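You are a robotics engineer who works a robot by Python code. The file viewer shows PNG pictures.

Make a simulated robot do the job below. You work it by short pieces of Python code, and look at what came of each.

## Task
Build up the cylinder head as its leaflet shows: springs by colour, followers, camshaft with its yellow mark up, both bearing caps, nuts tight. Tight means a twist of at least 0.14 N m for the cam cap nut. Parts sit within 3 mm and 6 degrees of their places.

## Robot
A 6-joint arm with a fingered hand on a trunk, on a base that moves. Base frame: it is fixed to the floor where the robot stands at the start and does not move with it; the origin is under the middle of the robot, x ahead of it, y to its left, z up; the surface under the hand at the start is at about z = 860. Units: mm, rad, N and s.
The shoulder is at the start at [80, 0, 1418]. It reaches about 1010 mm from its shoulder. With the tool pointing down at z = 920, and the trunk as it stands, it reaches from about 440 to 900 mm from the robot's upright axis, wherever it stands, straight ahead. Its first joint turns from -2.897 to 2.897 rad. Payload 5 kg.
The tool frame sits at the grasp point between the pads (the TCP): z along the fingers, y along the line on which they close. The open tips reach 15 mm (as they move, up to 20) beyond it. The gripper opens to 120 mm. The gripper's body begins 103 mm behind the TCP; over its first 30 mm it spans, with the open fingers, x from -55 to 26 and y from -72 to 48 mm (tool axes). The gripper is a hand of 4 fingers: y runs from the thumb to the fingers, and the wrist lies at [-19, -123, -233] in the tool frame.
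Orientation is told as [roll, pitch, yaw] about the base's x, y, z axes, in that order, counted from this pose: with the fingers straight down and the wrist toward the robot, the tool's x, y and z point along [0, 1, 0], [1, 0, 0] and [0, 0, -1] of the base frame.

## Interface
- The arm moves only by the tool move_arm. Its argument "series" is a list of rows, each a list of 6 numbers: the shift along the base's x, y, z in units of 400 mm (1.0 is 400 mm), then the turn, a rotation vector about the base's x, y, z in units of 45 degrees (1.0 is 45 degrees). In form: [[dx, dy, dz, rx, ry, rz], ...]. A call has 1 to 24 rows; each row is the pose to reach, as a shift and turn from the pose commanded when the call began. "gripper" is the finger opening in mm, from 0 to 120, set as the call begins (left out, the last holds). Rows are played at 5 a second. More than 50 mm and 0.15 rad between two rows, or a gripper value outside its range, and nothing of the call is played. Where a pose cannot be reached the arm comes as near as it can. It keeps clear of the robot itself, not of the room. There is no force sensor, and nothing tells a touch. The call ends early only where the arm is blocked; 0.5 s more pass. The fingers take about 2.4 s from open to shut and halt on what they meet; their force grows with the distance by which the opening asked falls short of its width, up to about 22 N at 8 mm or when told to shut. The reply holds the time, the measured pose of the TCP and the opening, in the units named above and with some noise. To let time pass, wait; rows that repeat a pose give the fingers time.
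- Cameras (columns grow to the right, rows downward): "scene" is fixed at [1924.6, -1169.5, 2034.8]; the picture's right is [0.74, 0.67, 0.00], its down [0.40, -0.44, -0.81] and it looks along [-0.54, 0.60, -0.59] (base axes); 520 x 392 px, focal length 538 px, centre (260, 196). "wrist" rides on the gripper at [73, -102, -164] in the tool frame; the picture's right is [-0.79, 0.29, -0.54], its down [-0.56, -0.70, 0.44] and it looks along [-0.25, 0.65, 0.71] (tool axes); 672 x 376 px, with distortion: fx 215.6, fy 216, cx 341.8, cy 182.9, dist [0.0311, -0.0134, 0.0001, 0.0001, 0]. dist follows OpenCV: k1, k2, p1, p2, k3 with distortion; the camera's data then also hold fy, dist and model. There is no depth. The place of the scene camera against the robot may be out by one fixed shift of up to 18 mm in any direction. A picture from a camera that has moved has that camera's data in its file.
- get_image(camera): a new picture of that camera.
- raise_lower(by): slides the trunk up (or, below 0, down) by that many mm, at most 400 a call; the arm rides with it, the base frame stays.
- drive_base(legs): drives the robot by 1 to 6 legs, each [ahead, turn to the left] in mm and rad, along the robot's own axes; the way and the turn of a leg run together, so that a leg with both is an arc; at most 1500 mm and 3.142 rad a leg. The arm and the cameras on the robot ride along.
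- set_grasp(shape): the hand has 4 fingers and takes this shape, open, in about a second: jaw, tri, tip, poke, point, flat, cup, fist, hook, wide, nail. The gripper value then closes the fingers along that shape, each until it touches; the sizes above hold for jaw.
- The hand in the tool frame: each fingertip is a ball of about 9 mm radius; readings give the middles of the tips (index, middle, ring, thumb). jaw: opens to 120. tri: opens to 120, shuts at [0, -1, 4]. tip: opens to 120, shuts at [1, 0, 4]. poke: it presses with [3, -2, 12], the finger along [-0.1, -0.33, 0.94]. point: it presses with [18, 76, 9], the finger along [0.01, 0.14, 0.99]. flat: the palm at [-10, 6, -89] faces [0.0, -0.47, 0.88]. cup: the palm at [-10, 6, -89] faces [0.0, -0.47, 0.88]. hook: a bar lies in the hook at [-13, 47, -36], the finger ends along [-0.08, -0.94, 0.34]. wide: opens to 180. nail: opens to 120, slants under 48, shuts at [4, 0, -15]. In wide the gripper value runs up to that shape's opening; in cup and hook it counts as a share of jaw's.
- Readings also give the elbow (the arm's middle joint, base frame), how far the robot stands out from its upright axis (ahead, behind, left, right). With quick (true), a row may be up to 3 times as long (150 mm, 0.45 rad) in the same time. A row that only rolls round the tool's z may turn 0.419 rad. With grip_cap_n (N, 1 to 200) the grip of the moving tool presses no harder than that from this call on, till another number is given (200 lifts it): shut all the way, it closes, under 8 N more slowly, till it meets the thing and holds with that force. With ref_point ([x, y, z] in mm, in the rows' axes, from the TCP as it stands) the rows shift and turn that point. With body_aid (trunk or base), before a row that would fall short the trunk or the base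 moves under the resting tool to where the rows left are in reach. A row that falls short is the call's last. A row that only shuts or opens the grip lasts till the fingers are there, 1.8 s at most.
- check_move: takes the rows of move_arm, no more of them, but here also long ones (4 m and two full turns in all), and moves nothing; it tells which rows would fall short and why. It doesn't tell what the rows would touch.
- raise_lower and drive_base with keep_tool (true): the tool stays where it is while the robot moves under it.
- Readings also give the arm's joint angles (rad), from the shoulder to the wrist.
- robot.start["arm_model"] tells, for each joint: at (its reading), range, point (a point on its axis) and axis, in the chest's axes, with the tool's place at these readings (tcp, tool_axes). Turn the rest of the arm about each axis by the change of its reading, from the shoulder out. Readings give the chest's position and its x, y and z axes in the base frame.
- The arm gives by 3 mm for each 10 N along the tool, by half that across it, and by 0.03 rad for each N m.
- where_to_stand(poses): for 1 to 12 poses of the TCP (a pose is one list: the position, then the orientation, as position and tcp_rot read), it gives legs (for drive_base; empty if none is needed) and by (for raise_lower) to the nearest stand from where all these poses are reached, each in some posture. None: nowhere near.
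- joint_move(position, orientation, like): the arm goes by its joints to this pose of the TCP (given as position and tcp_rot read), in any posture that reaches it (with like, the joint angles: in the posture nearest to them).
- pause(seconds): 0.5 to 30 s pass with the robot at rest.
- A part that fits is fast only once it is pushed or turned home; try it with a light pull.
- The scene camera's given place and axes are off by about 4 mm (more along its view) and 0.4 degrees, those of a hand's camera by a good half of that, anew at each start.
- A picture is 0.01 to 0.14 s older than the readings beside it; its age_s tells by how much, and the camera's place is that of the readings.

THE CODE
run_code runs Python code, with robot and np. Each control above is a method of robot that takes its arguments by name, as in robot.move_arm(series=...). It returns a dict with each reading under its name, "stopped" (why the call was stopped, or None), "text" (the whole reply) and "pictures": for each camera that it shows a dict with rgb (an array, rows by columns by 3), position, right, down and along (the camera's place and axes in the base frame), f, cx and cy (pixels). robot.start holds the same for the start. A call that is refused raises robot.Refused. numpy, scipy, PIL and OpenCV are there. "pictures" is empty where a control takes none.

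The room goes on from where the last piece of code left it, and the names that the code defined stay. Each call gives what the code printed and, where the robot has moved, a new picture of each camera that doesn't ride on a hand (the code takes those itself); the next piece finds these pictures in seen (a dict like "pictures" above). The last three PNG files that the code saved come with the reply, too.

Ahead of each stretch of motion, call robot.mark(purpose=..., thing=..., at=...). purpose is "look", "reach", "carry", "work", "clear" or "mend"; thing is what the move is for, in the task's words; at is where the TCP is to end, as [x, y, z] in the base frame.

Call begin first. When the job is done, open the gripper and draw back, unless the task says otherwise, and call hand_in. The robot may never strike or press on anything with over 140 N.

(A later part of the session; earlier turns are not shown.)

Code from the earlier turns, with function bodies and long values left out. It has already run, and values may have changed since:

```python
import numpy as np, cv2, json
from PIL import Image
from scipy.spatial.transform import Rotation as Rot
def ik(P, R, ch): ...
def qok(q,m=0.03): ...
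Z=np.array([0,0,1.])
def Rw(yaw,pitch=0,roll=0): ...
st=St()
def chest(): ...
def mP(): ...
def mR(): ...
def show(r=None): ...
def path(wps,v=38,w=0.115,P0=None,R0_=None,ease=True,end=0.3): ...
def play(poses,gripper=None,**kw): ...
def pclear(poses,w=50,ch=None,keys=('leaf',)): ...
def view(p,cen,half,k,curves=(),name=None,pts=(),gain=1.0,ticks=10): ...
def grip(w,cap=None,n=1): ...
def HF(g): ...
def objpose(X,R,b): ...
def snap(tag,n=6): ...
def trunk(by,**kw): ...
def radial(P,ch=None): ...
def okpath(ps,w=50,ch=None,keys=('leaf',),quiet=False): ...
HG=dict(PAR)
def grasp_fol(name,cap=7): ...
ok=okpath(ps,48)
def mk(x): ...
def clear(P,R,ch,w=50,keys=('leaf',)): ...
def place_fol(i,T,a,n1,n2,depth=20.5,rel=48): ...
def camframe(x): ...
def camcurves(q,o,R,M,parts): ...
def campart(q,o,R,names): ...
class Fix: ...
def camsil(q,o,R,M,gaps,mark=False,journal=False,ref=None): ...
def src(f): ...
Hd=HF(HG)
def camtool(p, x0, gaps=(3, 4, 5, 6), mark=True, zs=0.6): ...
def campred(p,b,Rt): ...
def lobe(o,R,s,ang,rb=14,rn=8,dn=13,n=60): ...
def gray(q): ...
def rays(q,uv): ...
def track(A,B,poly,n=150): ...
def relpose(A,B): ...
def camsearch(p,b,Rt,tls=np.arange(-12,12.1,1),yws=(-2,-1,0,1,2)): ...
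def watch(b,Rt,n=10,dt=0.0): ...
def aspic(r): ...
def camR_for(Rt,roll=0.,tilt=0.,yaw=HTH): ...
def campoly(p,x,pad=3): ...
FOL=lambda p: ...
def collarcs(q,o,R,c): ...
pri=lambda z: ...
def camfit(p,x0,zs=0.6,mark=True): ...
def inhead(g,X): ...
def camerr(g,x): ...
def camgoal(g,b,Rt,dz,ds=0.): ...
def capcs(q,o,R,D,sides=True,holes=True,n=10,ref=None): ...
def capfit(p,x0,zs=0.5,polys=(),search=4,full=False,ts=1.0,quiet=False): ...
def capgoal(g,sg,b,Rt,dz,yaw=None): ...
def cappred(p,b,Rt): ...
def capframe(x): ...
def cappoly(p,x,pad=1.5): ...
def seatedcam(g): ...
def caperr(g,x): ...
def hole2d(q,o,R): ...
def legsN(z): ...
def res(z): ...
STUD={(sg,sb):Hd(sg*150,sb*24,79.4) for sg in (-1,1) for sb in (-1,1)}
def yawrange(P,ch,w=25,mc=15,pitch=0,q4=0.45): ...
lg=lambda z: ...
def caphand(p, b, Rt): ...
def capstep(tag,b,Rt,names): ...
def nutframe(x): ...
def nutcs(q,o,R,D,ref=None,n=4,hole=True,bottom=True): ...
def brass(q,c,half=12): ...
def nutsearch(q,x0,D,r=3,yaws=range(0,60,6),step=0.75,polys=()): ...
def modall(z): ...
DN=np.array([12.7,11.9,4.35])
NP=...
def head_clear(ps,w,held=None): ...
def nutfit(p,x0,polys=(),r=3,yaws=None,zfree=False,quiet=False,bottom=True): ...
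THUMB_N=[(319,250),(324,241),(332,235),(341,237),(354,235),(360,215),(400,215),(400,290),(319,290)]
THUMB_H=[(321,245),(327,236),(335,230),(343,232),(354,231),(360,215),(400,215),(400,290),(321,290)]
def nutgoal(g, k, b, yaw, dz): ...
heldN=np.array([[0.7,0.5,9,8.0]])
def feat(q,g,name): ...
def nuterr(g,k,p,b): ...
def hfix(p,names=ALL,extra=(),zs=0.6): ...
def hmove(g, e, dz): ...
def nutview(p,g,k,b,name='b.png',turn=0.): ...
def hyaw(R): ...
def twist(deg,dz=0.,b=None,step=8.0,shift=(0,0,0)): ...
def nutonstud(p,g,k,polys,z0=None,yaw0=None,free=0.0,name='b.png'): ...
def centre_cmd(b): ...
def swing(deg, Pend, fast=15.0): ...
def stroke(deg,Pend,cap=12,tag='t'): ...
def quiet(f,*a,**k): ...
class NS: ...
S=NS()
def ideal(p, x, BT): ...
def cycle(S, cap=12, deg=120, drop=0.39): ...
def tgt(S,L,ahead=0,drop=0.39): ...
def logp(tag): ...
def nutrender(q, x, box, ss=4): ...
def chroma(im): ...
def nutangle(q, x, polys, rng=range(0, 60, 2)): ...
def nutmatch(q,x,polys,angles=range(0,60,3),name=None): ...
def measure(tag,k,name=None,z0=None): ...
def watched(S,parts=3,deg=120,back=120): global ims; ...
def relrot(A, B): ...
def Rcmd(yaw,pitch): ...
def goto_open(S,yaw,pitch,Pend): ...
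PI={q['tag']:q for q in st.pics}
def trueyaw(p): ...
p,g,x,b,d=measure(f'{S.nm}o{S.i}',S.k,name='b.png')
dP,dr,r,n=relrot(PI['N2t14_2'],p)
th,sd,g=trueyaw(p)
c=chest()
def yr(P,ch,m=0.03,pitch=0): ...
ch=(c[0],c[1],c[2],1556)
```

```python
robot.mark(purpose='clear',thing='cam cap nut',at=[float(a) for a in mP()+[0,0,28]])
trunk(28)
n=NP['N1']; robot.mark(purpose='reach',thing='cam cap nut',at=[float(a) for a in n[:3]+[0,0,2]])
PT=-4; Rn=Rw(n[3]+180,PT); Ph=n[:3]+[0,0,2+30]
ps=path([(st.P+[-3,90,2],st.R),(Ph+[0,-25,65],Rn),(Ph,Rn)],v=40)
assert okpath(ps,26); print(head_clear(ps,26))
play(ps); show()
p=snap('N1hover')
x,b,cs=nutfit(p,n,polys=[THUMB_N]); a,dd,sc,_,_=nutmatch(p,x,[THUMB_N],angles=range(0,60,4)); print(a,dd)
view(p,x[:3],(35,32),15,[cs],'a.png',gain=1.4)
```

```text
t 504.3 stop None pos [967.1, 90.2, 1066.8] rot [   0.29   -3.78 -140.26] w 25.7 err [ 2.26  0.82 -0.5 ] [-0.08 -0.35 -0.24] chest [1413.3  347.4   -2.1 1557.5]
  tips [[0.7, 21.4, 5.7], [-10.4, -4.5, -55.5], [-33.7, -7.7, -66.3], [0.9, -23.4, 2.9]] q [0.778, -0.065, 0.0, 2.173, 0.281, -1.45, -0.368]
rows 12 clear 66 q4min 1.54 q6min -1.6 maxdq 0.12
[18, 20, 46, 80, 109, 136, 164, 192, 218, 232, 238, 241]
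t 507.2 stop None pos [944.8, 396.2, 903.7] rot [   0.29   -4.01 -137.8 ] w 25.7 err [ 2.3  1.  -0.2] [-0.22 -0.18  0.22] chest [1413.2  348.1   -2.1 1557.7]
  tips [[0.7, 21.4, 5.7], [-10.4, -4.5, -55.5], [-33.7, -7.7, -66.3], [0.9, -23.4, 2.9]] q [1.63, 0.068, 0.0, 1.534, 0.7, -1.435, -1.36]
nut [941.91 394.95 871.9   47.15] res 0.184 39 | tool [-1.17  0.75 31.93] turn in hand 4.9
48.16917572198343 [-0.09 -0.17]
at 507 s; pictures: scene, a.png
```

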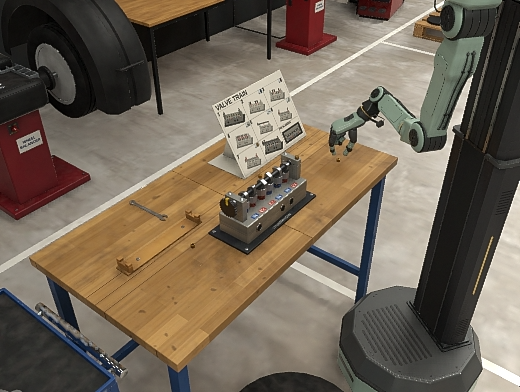

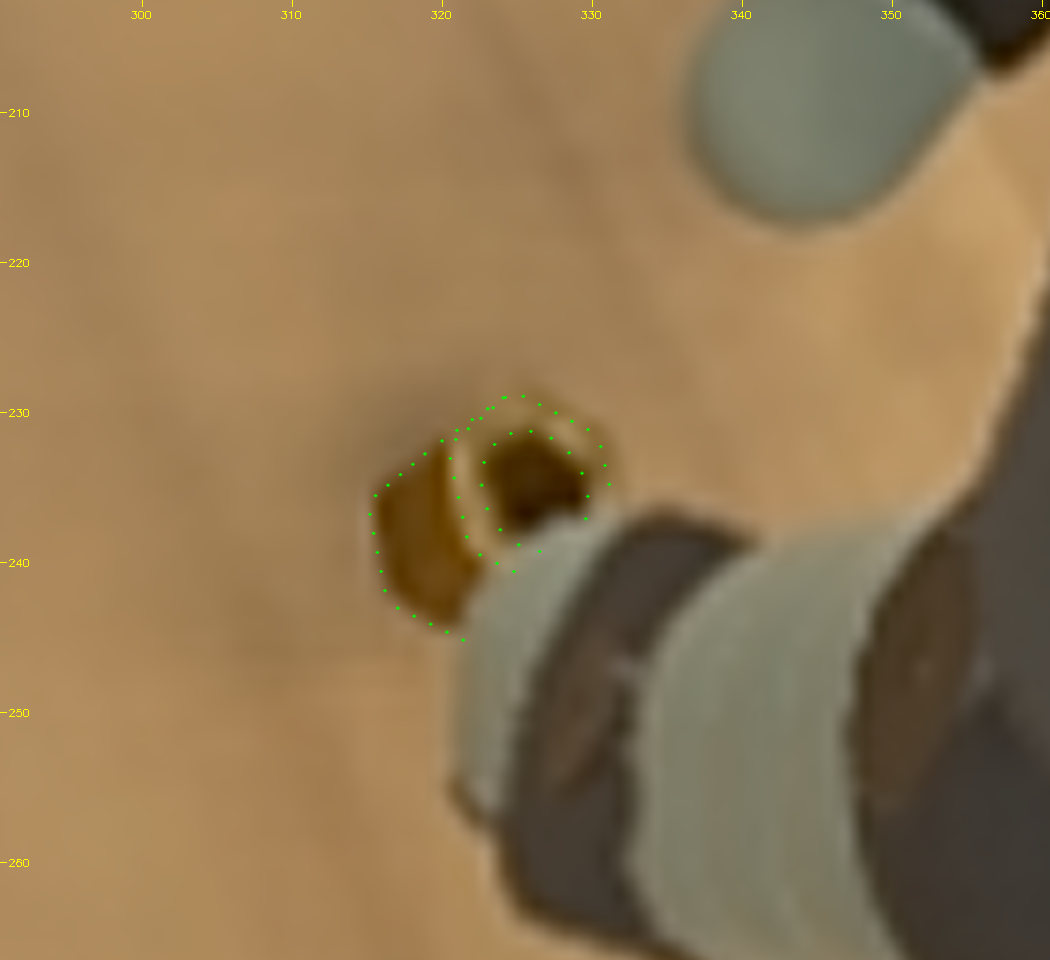

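```python
n=x.copy(); n[3]=46.; NP['N1']=n
BN=np.array([0.7,-0.2,2.2])
def pick_nut(nm,n,Rn,BN=BN):
    P1,R1=objpose(n[:3],Rn,BN)
    ps=path([(P1+[0,0,13],R1),(P1,R1)],v=12); assert min(pclear(ps,26))>0
    play(ps); show()
    p=snap(nm+'at'); x,b,cs=nutfit(p,n,polys=[THUMB_N],r=2); a0=view(p,(338,227),(25,30),12,[cs],None,gain=1.5)
    d=b-BN; assert np.abs(d).max()<3,d
    d[2]=np.clip(d[2],-0.5,1.2)
    play([(st.P+mR()@(d*0.8),st.R)]*5,gripper=0,grip_cap_n=10); show()
    p=snap(nm+'held'); x,b,cs=nutfit(p,x,polys=[THUMB_H],r=1.5)
    Image.fromarray(np.hstack([a0,view(p,(338,227),(25,30),12,[cs],None,gain=1.5)])).save('a.png')
    return p,x,b,p['R'].T@Z
p,x,bN,upN=pick_nut('N1',n,Rw(226,PT))
```

```text
t 508.5 stop None pos [941.9, 395.7, 877.0] rot [  -0.17   -3.84 -134.36] w 26.5 err [2.82 1.3  2.69] [ 0.02 -0.17 -0.15] chest [1414.6  348.3   -2.1 1559. ]
  tips [[0.7, 21.4, 5.7], [-10.4, -4.5, -55.5], [-33.7, -7.7, -66.3], [1.7, -21.6, 3.1]] q [1.625, 0.103, 0.0, 1.414, 0.709, -1.403, -1.463]
nut [942.88 394.4  871.9   42.53] res 0.205 60 | tool [ 1.63 -0.1   5.1 ] turn in hand -3.1
t 509.9 stop None pos [943.2, 397.0, 877.4] rot [  -0.23   -3.55 -134.24] w 5.3 err [3.69 3.22 4.05] [ 0.26 -0.33 -0.04] chest [1414.9  348.7   -2.1 1558.8]
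  tips [[2.6, 9.2, 4.9], [-10.3, -3.5, -59.2], [-32.7, -7.9, -69.6], [0.0, -17.4, 3.5]] q [1.623, 0.101, 0.0, 1.421, 0.702, -1.407, -1.457]
nut [944.09 394.71 871.9   46.96] res 0.307 21 | tool [2.25 0.68 5.54] turn in hand 1.2
at 510 s; pictures: scene, a.png
```

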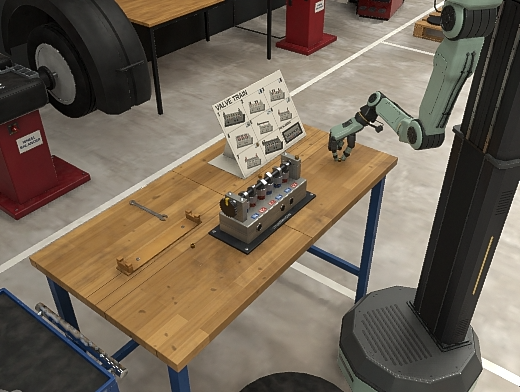

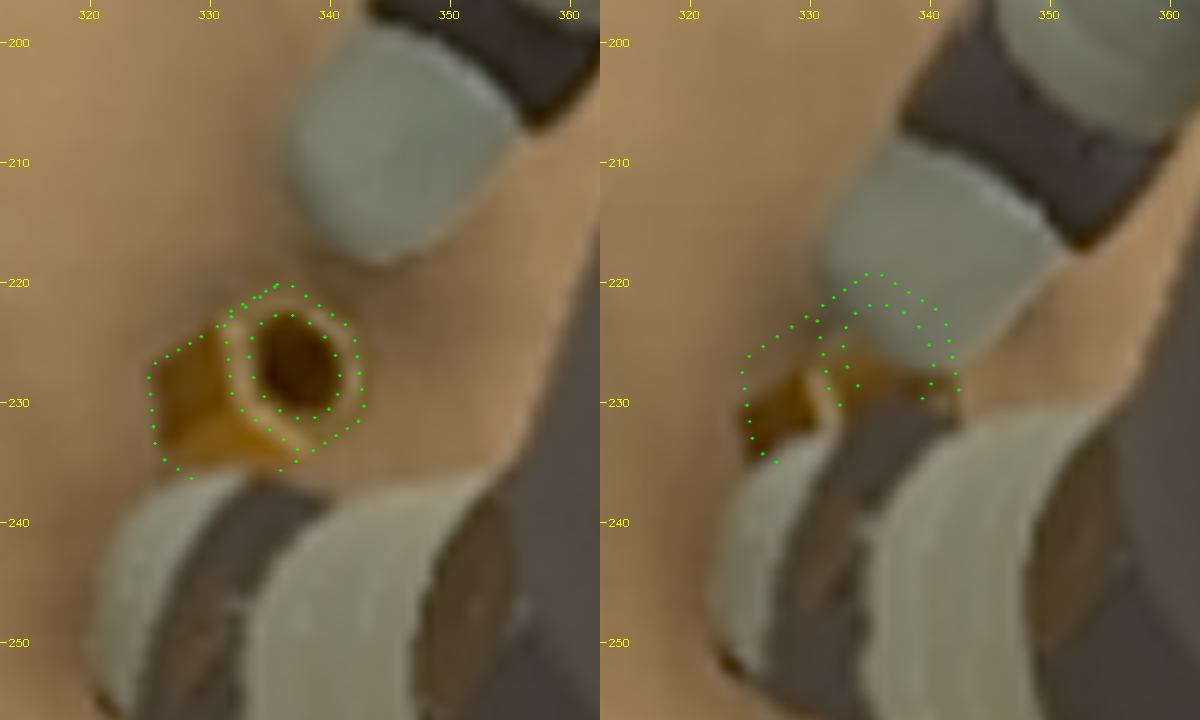

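```python
robot.mark(purpose='mend',thing='cam cap nut',at=[float(a) for a in n[:3]+[0,0,3]])
off=np.array([2.5,1.1,-0.3])   # reading minus command in free air
xn=p['P']+p['R']@np.array([1.5,-4.0,5.4])
Rn=Rw(224,0.5); Pc=np.r_[xn[:2]-(Rn@[0.7,-0.2,0])[:2],875.3]-off
print(Pc-st.P)
play([(st.P+[0,0,3.5],st.R),(st.P+[0,0,3.5],st.R),(Pc+[0,0,1],Rot.from_rotvec(0.6*Rot.from_matrix(Rn@st.R.T).as_rotvec()).as_matrix()@st.R),(Pc,Rn)],gripper=26); show()
p=snap('N1at2'); x,b,cs=nutfit(p,np.r_[xn[:2],871.9,44],polys=[THUMB_N],r=3); a,dd,sc,_,_=nutmatch(p,x,[THUMB_N],angles=range(0,60,4)); print(a)
view(p,(338,227),(25,30),14,[cs],'a.png',gain=1.5)
```

```text
[4.17 4.07 2.25]
t 511.2 stop None pos [946.7, 399.5, 874.9] rot [  -0.17    0.46 -136.25] w 35.1 err [ 3.02  1.65 -0.7 ] [ 0.1   0.15 -0.25] chest [1414.1  347.9   -2.1 1558.1]
  tips [[1.1, 22.1, 4.0], [-11.1, -4.5, -56.9], [-32.8, -7.9, -65.7], [0.4, -29.6, 2.9]] q [1.597, 0.093, 0.0, 1.454, 0.625, -1.4, -1.384]
nut [948.3  400.04 871.9   42.57] res 0.125 58 | tool [ 0.73 -1.5   3.01] turn in hand -1.2
47.990788321330264
at 511 s; pictures: scene, a.png
```

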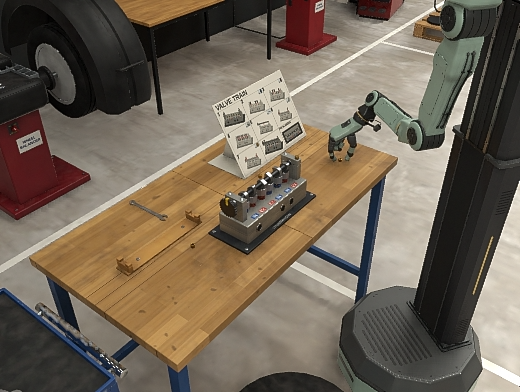

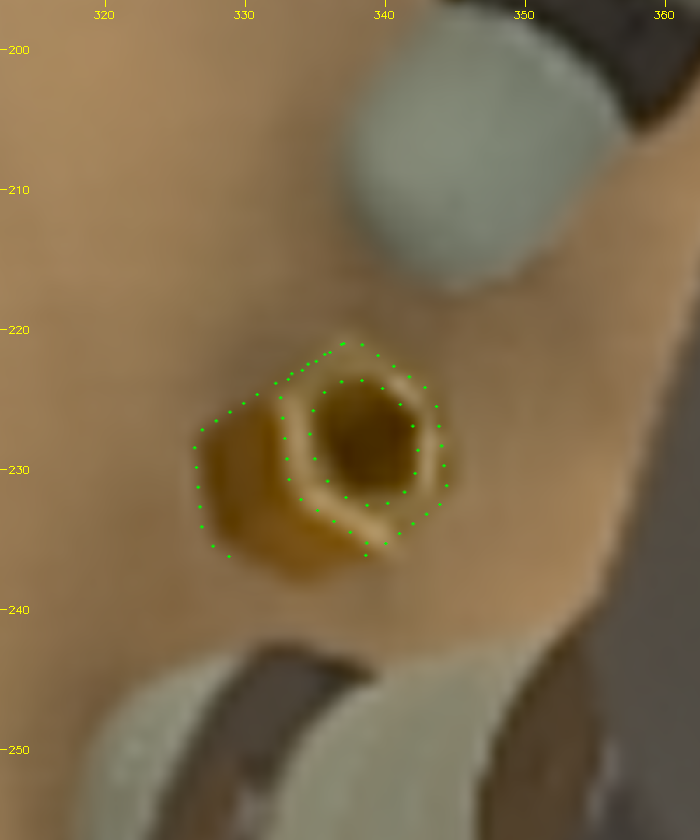

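```python
robot.mark(purpose='reach',thing='cam cap nut',at=[float(a) for a in mP()])
play([(st.P+mR()@[0,-1.2,-0.2],st.R)]*6,gripper=0,grip_cap_n=10); show()
p=snap('N1held2'); x,bN,cs=nutfit(p,x,polys=[THUMB_H],r=2.5); upN=p['R'].T@Z
a=view(p,(338,227),(25,30),14,[cs],None,gain=1.5);b_=view(PI['N2held'],(338,227),(25,30),14,[],None,gain=1.5); Image.fromarray(np.hstack([a,b_])).save('a.png')
```

```text
t 512.9 stop None pos [947.0, 399.7, 874.8] rot [  -0.17    0.46 -136.25] w 17.3 err [ 2.45  1.02 -1.01] [ 0.1   0.15 -0.25] chest [1413.7  347.8   -2.1 1558.1]
  tips [[1.9, 13.2, 3.2], [-10.9, -3.5, -69.1], [-33.4, -4.8, -77.6], [0.4, -15.1, 1.6]] q [1.599, 0.091, 0.0, 1.454, 0.627, -1.401, -1.386]
nut [948.14 399.97 871.9   48.75] res 0.377 36 | tool [ 0.6  -0.98  2.91] turn in hand 5.0
at 513 s; pictures: scene, a.png
```

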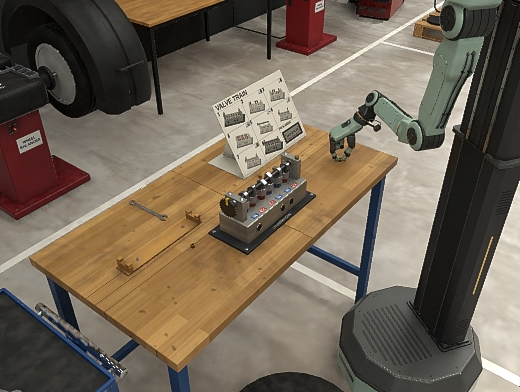

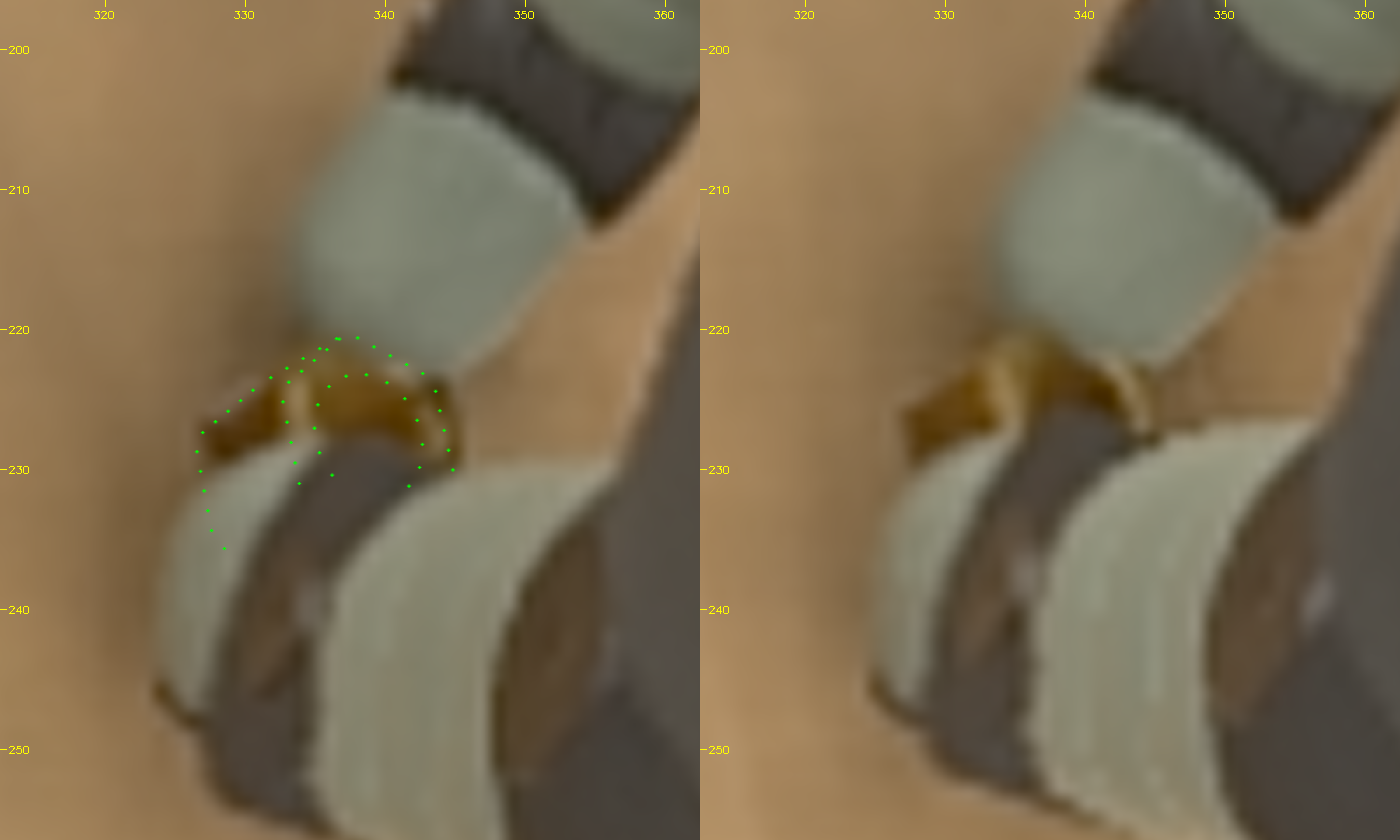

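```python
robot.mark(purpose='carry',thing='cam cap nut',at=[float(a) for a in Hd(150,-24,94)])
play([(st.P+[0,0,z],st.R) for z in (2,5,10,16)]); show()
p=snap('N1up'); x0=np.r_[p['P']+p['R']@bN,x[3]]
x,b,cs=nutfit(p,x0,polys=[THUMB_H],r=2)
a=view(p,(338,227),(25,30),14,[cs],None,gain=1.5);b_=view(p,(338,227),(25,30),14,[],None,gain=1.5); Image.fromarray(np.hstack([a,b_])).save('a.png')
```

```text
t 513.9 stop None pos [946.5, 399.6, 889.4] rot [  -0.29    0.46 -136.25] w 17.8 err [ 1.95  0.92 -2.41] [ 0.18  0.23 -0.25] chest [1413.   347.7   -2.1 1558. ]
  tips [[2.0, 12.1, 2.9], [-10.9, -3.5, -69.1], [-33.4, -4.8, -77.6], [0.4, -15.1, 1.6]] q [1.599, 0.086, 0.0, 1.506, 0.621, -1.438, -1.358]
nut [947.85 399.8  886.5   56.09] res 0.245 29 | tool [ 0.8  -1.09  2.91] turn in hand 12.3
at 514 s; pictures: scene, a.png
```

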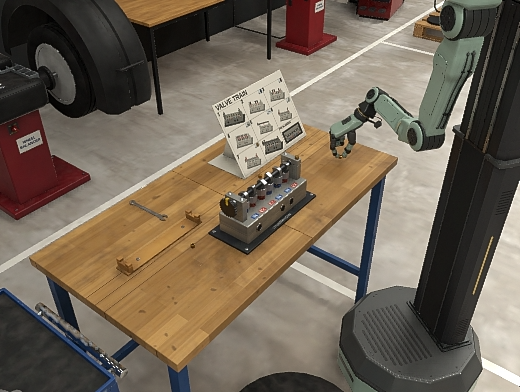

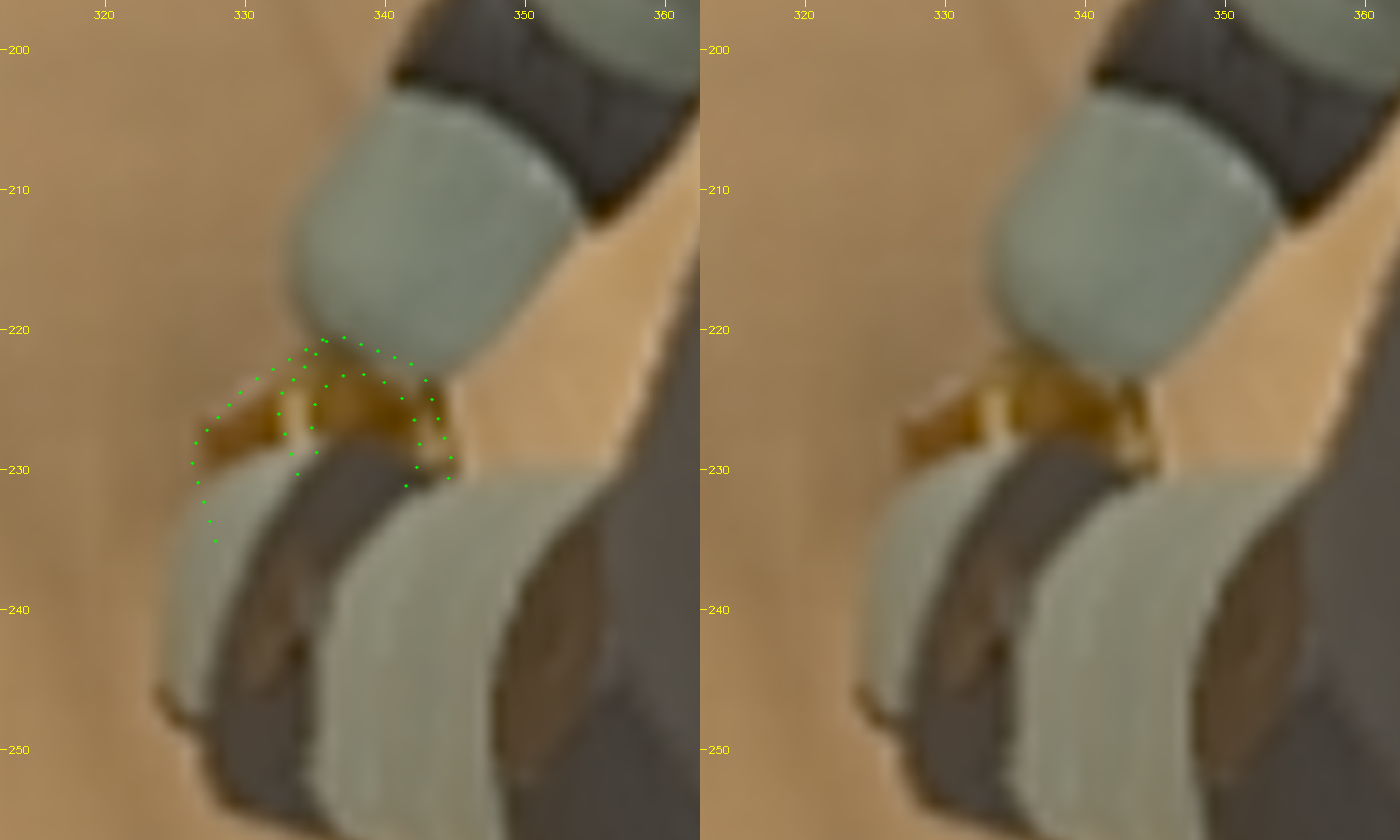

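```python
bN=np.array([0.8,-0.9,2.9]); KS=(1,-1)
def nutgoal(g,k,b,yaw,dz,up):
    R=Rw(yaw,0); R=Rot.align_vectors([Z],[R@up])[0].as_matrix()@R
    return objpose(HF(g)(k[0]*150,k[1]*24,87.7+DN[1]+dz),R,b)
P1,R1=nutgoal(HG,KS,bN,283,8,upN)
ps=path([(st.P+[-2,-20,110],Rw(238)),(P1+[4,75,14],Rw(272)),(P1+[0,0,6],R1),(P1,R1)],v=38)
ok=okpath(ps,12); print(head_clear(ps,12,heldN)); assert ok
play(ps); show()
p=snap('N1over'); g=hfix(p); e=nuterr(g,KS,p,bN); nutview(p,g,KS,bN,turn=0)
```

```text
rows 14 clear -999 q4min 1.54 q6min -1.98 maxdq 0.11
[243, 240, 237, 225, 203, 173, 143, 114, 87, 65, 40, 19, 13, 4]
Traceback (most recent call last):
  File "code188", line 7, in <module>
    ok=okpath(ps,12); print(head_clear(ps,12,heldN)); assert ok
                                                             ^^
AssertionError
at 514 s; pictures: none, as the robot has not moved
```

```python
P1,R1=nutgoal(HG,KS,bN,278,8,upN)
ps=path([(st.P+[-2,-20,110],Rw(238)),(P1+[4,75,14],Rw(268)),(P1+[0,0,6],R1),(P1,R1)],v=38)
ok=okpath(ps,12); print(head_clear(ps,12,heldN)); assert ok
play(ps); show()
p=snap('N1over'); g=hfix(p); e=nuterr(g,KS,p,bN); nutview(p,g,KS,bN,turn=0)
```

```text
rows 14 clear 68 q4min 1.54 q6min -1.95 maxdq 0.11
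[243, 240, 237, 225, 202, 172, 143, 113, 86, 64, 39, 19, 13, 4]
t 517.2 stop None pos [916.1, 86.8, 1058.1] rot [ -0.11   0.23 -81.88] w 17.8 err [ 0.36  2.08 -0.9 ] [-0.04  0.14 -0.12] chest [1413.4  348.    -2.1 1558. ]
  tips [[2.0, 12.1, 2.9], [-10.9, -3.5, -69.1], [-33.4, -4.8, -77.6], [0.4, -15.1, 1.6]] q [0.892, 0.34, 0.0, 1.656, 0.684, -1.902, -1.299]
res [('N1over', 209, 0.17)]
head [952.38, -60.35, 945.68, 4.03]
  nut bottom - stud top (s,b,z) [ 0.35 -1.15  9.92]
at 517 s; pictures: scene, b.png
```

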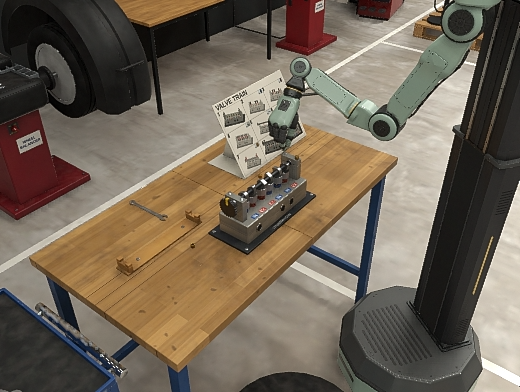

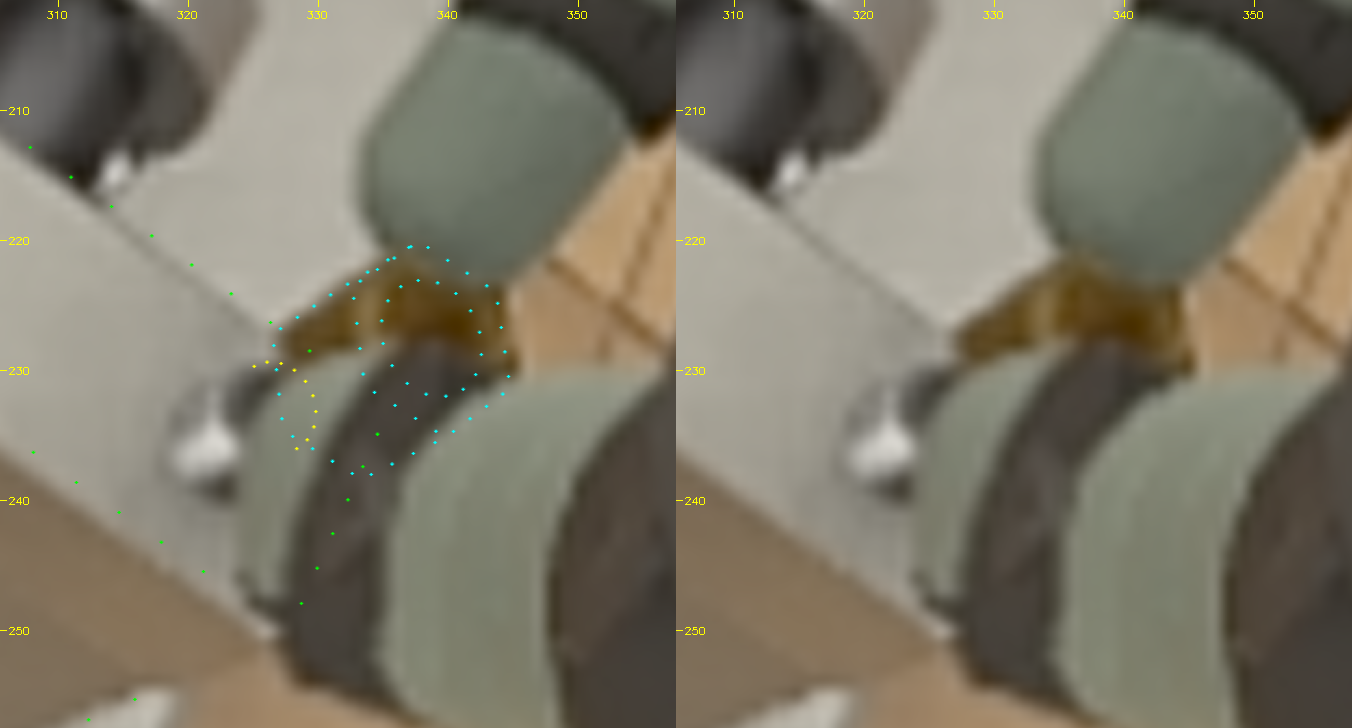

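```python
d=hmove(g,e*[0.9,0.9,1],1.8+0.1*0)
play([(st.P+d*[1,1,f],st.R) for f in (0.35,0.75,1)]); show()
p=snap('N1low'); g=hfix(p); e=nuterr(g,KS,p,bN); nutview(p,g,KS,bN,turn=0)
```

```text
t 518.0 stop None pos [919.2, 85.6, 1051.2] rot [ -0.11   0.23 -81.99] w 17.8 err [2.41 1.12 0.32] [-0.04  0.14 -0.24] chest [1412.8  347.6   -2.1 1558. ]
  tips [[2.0, 12.1, 2.9], [-10.9, -3.5, -69.1], [-33.4, -4.8, -77.6], [0.4, -15.1, 1.6]] q [0.89, 0.33, 0.0, 1.646, 0.681, -1.885, -1.309]
res [('N1low', 208, 0.18)]
head [953.61, -61.29, 946.46, 4.0]
  nut bottom - stud top (s,b,z) [-0.06  0.61  2.24]
at 518 s; pictures: scene, b.png
```

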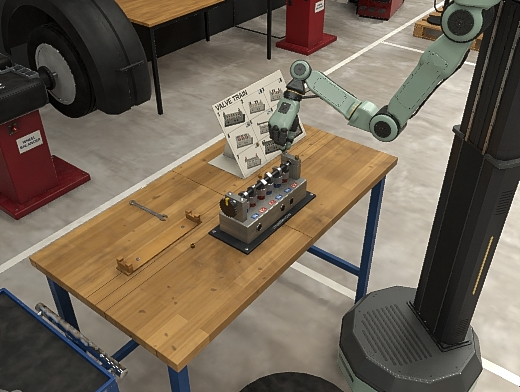

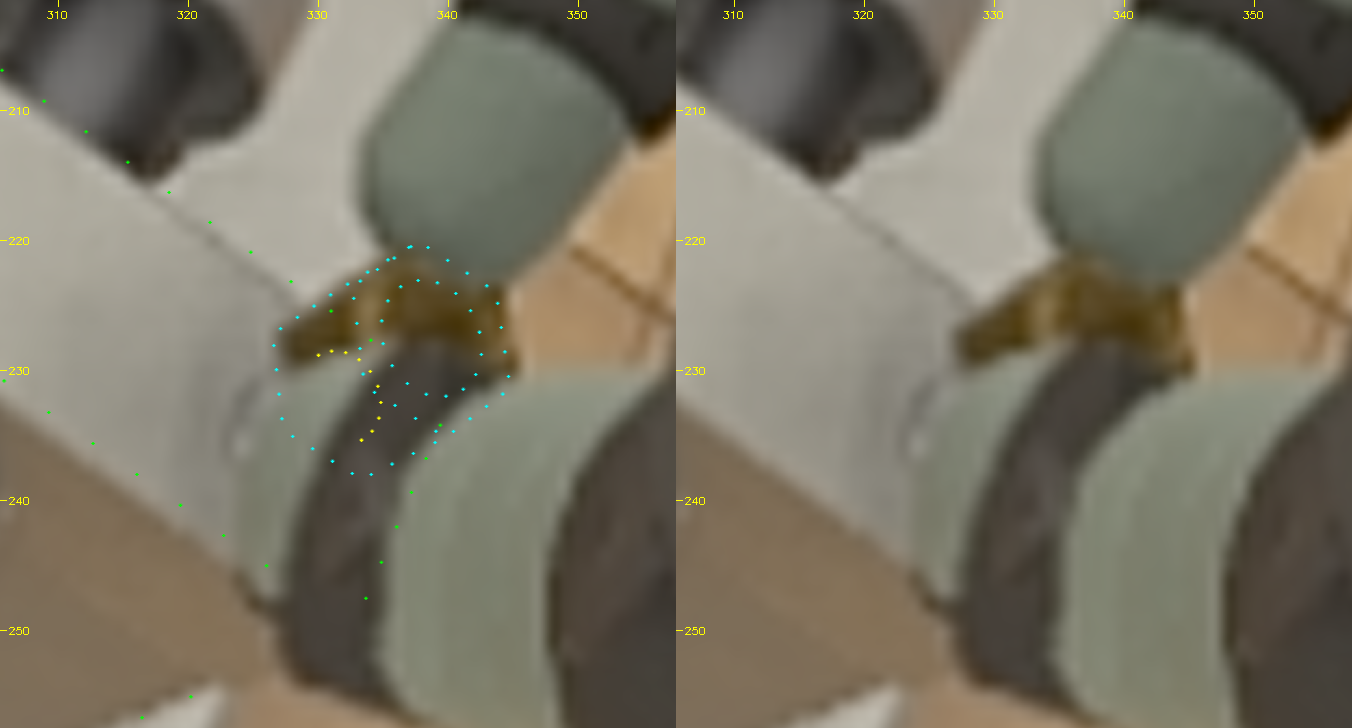

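```python
KS=(1,-1)
d=hmove(g,e*[.85,.85,1],-4.2); print(d)
robot.mark(purpose='carry',thing='cam cap nut',at=[float(v) for v in st.P+d])
P0=st.P.copy()
ps=[(P0+np.r_[d[:2]*a,d[2]*b_],st.R) for a,b_ in [(0.8,0.15),(1,0.45),(1,0.8),(1,1)]]
play(ps); print(mP(),mP()-st.P,st.last['fingertips'],st.last['gripper_width'])
p=snap('N1in'); g=hfix(p); e=nuterr(g,KS,p,bN); nutview(p,g,KS,bN)
```

```text
[-0.52  0.02 -6.44]
[ 917.7   86.3 1045.3] [1.43 1.81 0.86] [[2.0, 12.1, 2.9], [-10.9, -3.5, -69.1], [-33.4, -4.8, -77.6], [0.4, -15.1, 1.6]] 17.8
res [('N1in', 214, 0.17)]
head [952.61, -60.96, 946.65, 3.98]
  nut bottom - stud top (s,b,z) [ 0.34  0.11 -3.85]
at 519 s; pictures: scene, b.png
```

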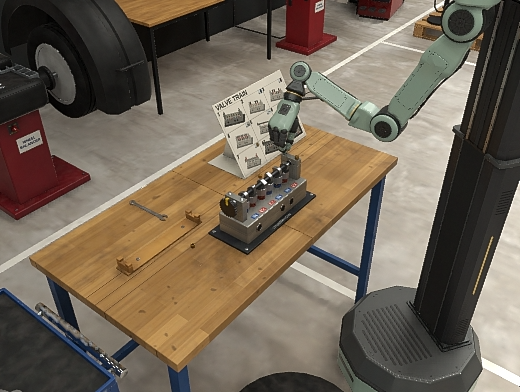

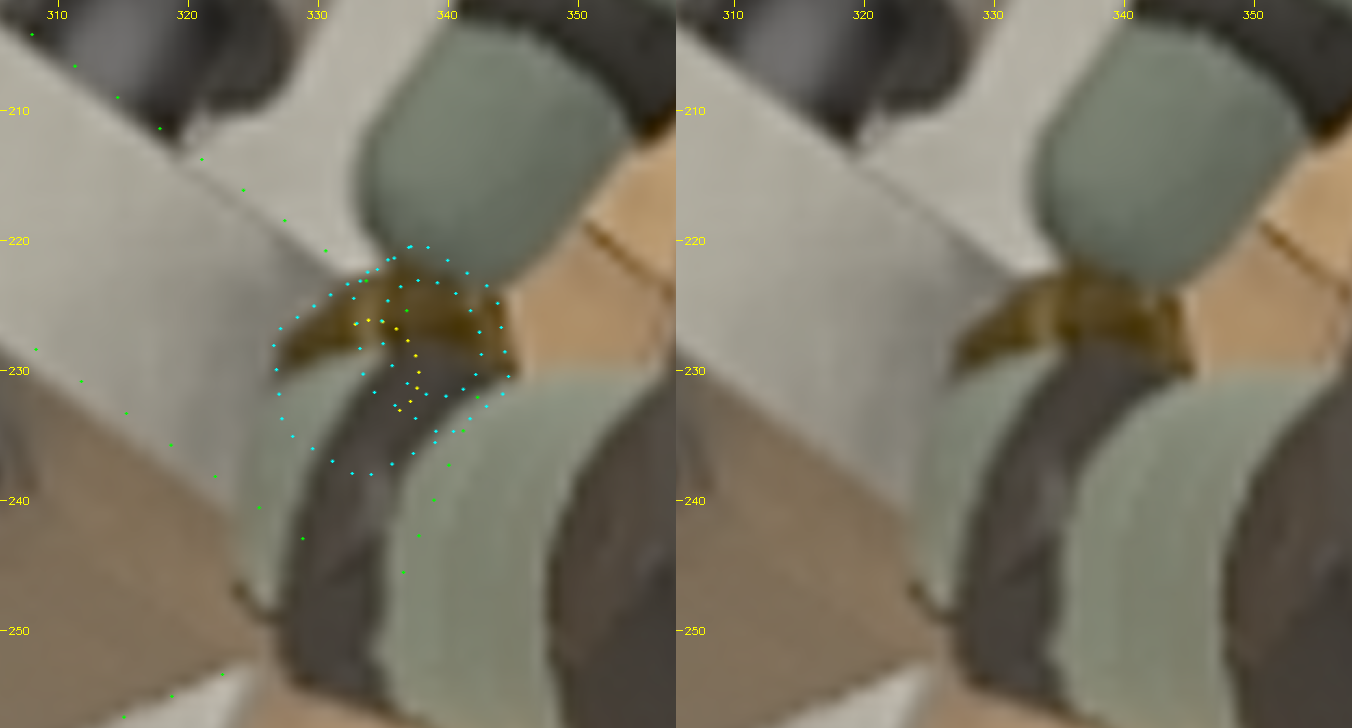

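```python
S1=S
robot.mark(purpose='work',thing='cam cap nut',at=[float(v) for v in st.P])
ps=twist(-120,-0.4,b=bN,shift=(0,0,0)); okpath(ps,12); print(head_clear(ps,12,None) if False else '')
assert min(pclear(ps,12))>0 and all(qok(ik(p_,R_,chest())) for p_,R_ in ps)
ims=[]
play(ps); q=logp('N1t0')
g=quiet(hfix,q); e=nuterr(g,KS,q,bN); nutview(q,g,KS,bN)
```

```text
rows 17 clear 83 q4min 1.65 q6min -1.85 maxdq 0.16

N1t0 tips [ 2.7 12.6  3.2] [  0.4 -15.1   1.6] w 16.9 yaw 157.85 yaw err -0.4 err [ 1.6 -0.2  0.4]
  nut bottom - stud top (s,b,z) [-0.84  0.64 -3.96]
at 523 s; pictures: scene, b.png
```

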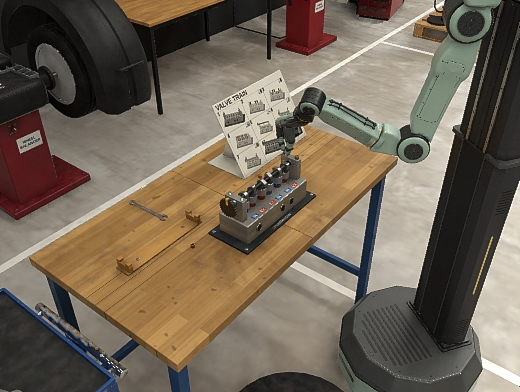

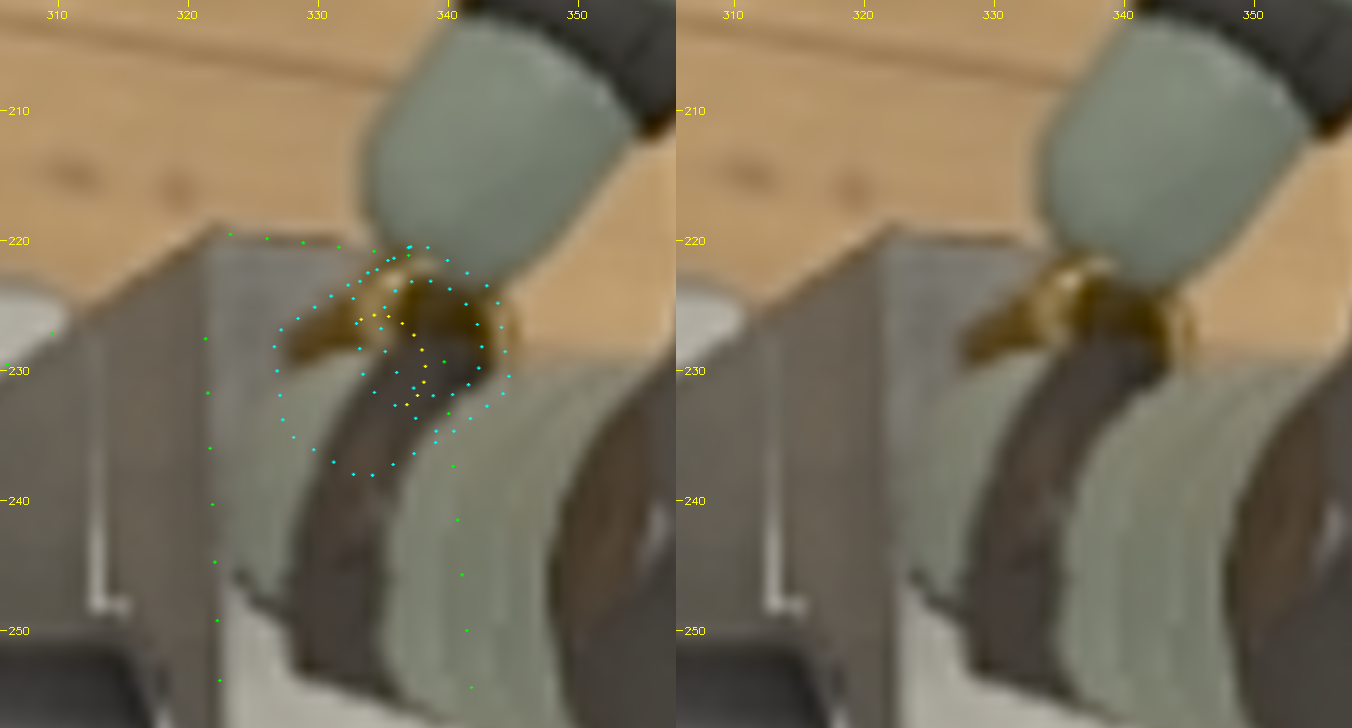

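```python
grip(25)
S=NS(); S.nm='N1'; S.k=KS; S.i=1; S.BT=np.array([0.5,0,1.3]); S.turn=120; S.log=[]; S.Ls=[]; S.Le=[]
p,g,x,b,d=measure('N1o1',KS,name='b.png')
S.Le.append(np.r_[ideal(p,x,S.BT),S.turn]); S.log.append((1,d[0],x[2],d[1]%60)); print(S.Le, st.P)
pin=[q_ for q_ in st.pics if q_['tag']=='N1in'][-1]; gin=quiet(hfix,pin)
xs=HF(gin)(150,-24,79.4+DN[1]+d[0]); print(xs, ideal(pin,np.r_[xs,0],S.BT))
```

```text
N1o1: gap 4.19 top z 1040.66 angle 45.7 tool [ 0.43 -0.03  1.74] in hand 7.6 TCP over cap 17.8
[array([ 916.44,   86.64, 1043.6 ,  120.  ])] [ 916.38   86.59 1044.04]
[ 918.24   87.01 1042.15] [ 916.32   85.12 1042.59]
at 524 s; pictures: scene, b.png
```

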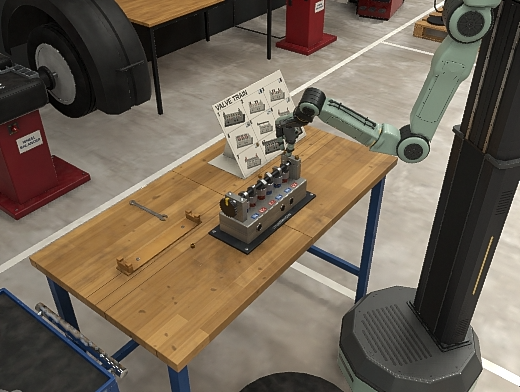

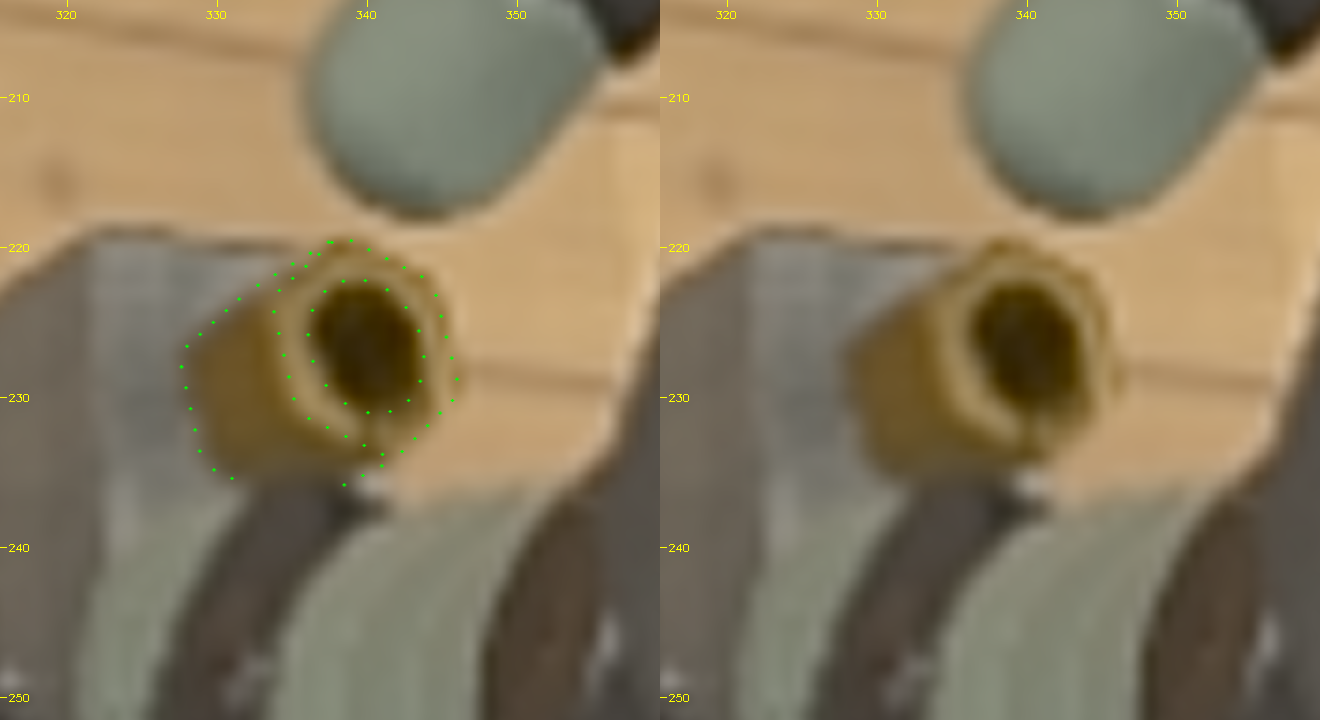

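```python
S.Ls.append(np.r_[916.32,85.12,1042.9,120]); S.floor=1040.0
for _ in range(3):
    a=cycle(S)
    if abs(a)>22 or S.d[0]<1.2: break
print(np.round(S.Ls,1)); print(np.round(S.Le,1)); print(np.round(S.log,1))
```

```text
N1s2: gap 4.38 top z 1041.87 angle 46.8 tool [-0.08 -1.42  0.73] in hand 8.5 TCP over cap 17.0
  turned: tips [ 2.2 12.1  4.6] [  0.1 -14.    3.4] w 9.1 yaw err -0.28 err [ 1.3 -0.4 -1.7]
  N1o2: gap 4.16 top z 1041.20 angle 48.8 tool [ 0.3  -0.03  0.51] in hand 10.6 TCP over cap 16.6
  N1s3: gap 4.08 top z 1041.13 angle 48.2 tool [ 0.81 -1.26 -0.14] in hand 9.8 TCP over cap 15.8
  turned: tips [ 2.1 12.1  4.3] [ -1.1 -15.    3.1] w 10.3 yaw err -0.17 err [ 2.9  0.2 -0.7]
  N1o3: gap 3.35 top z 1040.17 angle 49.0 tool [0.67 0.94 1.33] in hand 10.9 TCP over cap 16.6
  N1s4: gap 4.28 top z 1041.68 angle 50.9 tool [0.81 0.7  0.52] in hand 12.8 TCP over cap 16.7
  turned: tips [ 2.7 12.8  3.7] [  0.6 -13.8   3.9] w 11.1 yaw err -0.11 err [ 1.9 -0.9 -2.6]
  N1o4: gap 2.96 top z 1039.39 angle 50.2 tool [ 0.68 -0.16  0.81] in hand 12.1 TCP over cap 15.7
[[ 916.3   85.1 1042.9  120. ]
 [ 915.5   86.4 1043.5  120. ]
 [ 916.1   87.1 1044.2  240. ]
 [ 916.4   85.6 1043.7  360. ]]
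[[ 916.4   86.6 1043.6  120. ]
 [ 916.5   86.8 1044.   240. ]
 [ 915.6   86.9 1043.2  360. ]
 [ 916.3   86.6 1043.3  480. ]]
[[   1.     4.2 1040.7   45.7]
 [   2.     4.2 1041.2   48.8]
 [   3.     3.3 1040.2   49. ]
 [   4.     3.  1039.4   50.2]]
at 553 s; pictures: scene, b.png
```

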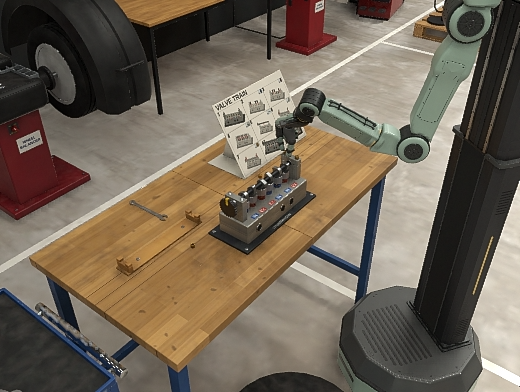

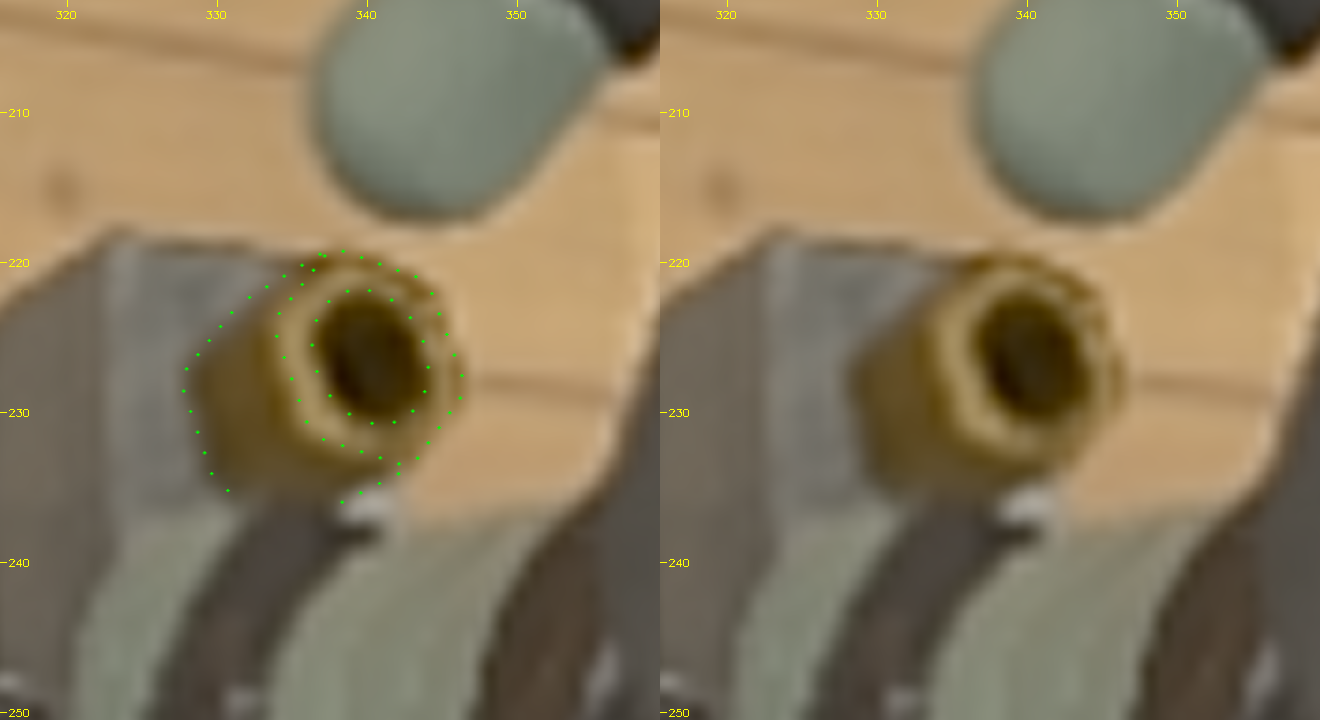

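```python
for _ in range(5):
    a=cycle(S)
    if abs(a)>22 or S.d[0]<0.9: break
print(np.round(S.log,1))
```

```text
N1s5: gap 3.34 top z 1039.80 angle 52.3 tool [ 1.28 -0.96 -0.  ] in hand 14.0 TCP over cap 15.2
  turned: tips [ 2.  11.9  4.3] [ -0.1 -14.2   3.4] w 10.6 yaw err -0.17 err [ 2.6  0.4 -1. ]
  N1o5: gap 2.62 top z 1039.16 angle 47.3 tool [ 0.59 -0.3   2.04] in hand 9.3 TCP over cap 16.6
  N1s6: gap 3.02 top z 1040.36 angle 50.4 tool [ 0.38 -0.23  1.94] in hand 11.8 TCP over cap 16.9
  turned: tips [ 2.6 10.9  4.3] [ -0.1 -14.9   3. ] w 7.7 yaw err -0.34 err [ 1.   0.8 -0.8]
  N1o6: gap 2.23 top z 1039.27 angle 45.2 tool [ 1.15 -0.37  1.62] in hand 7.2 TCP over cap 15.8
  N1s7: gap 2.30 top z 1039.68 angle 49.8 tool [1.35 0.58 1.21] in hand 11.5 TCP over cap 15.4
  turned: tips [ 2.4 12.8  5.1] [  0.2 -14.4   2.5] w 8.9 yaw err 0.12 err [ 2.1  0.8 -1. ]
  N1o7: gap 2.24 top z 1039.77 angle 47.5 tool [0.26 0.63 1.53] in hand 9.2 TCP over cap 15.7
  N1s8: gap 2.02 top z 1039.12 angle 47.9 tool [ 0.38 -0.05  2.08] in hand 9.5 TCP over cap 16.0
  turned: tips [ 2.1 10.7  5.6] [  0.6 -15.    2.4] w 7.0 yaw err 0.0 err [ 1.9  1.3 -0.5]
  N1o8: gap 1.33 top z 1038.24 angle 46.5 tool [ 0.53 -0.65  2.27] in hand 8.2 TCP over cap 15.5
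  N1s9: gap 2.08 top z 1038.70 angle 49.8 tool [-0.08 -0.72  1.  ] in hand 11.2 TCP over cap 15.0
  turned: tips [ 1.7 12.7  4.3] [  0.4 -13.9   3.2] w 10.1 yaw err -0.34 err [ 2.6 -0.3 -0. ]
  N1o9: gap 1.40 top z 1038.81 angle 48.8 tool [0.88 0.01 1.49] in hand 10.9 TCP over cap 14.8
[[   1.     4.2 1040.7   45.7]
 [   2.     4.2 1041.2   48.8]
 [   3.     3.3 1040.2   49. ]
 [   4.     3.  1039.4   50.2]
 [   5.     2.6 1039.2   47.3]
 [   6.     2.2 1039.3   45.2]
 [   7.     2.2 1039.8   47.5]
 [   8.     1.3 1038.2   46.5]
 [   9.     1.4 1038.8   48.8]]
at 601 s; pictures: scene, b.png
```

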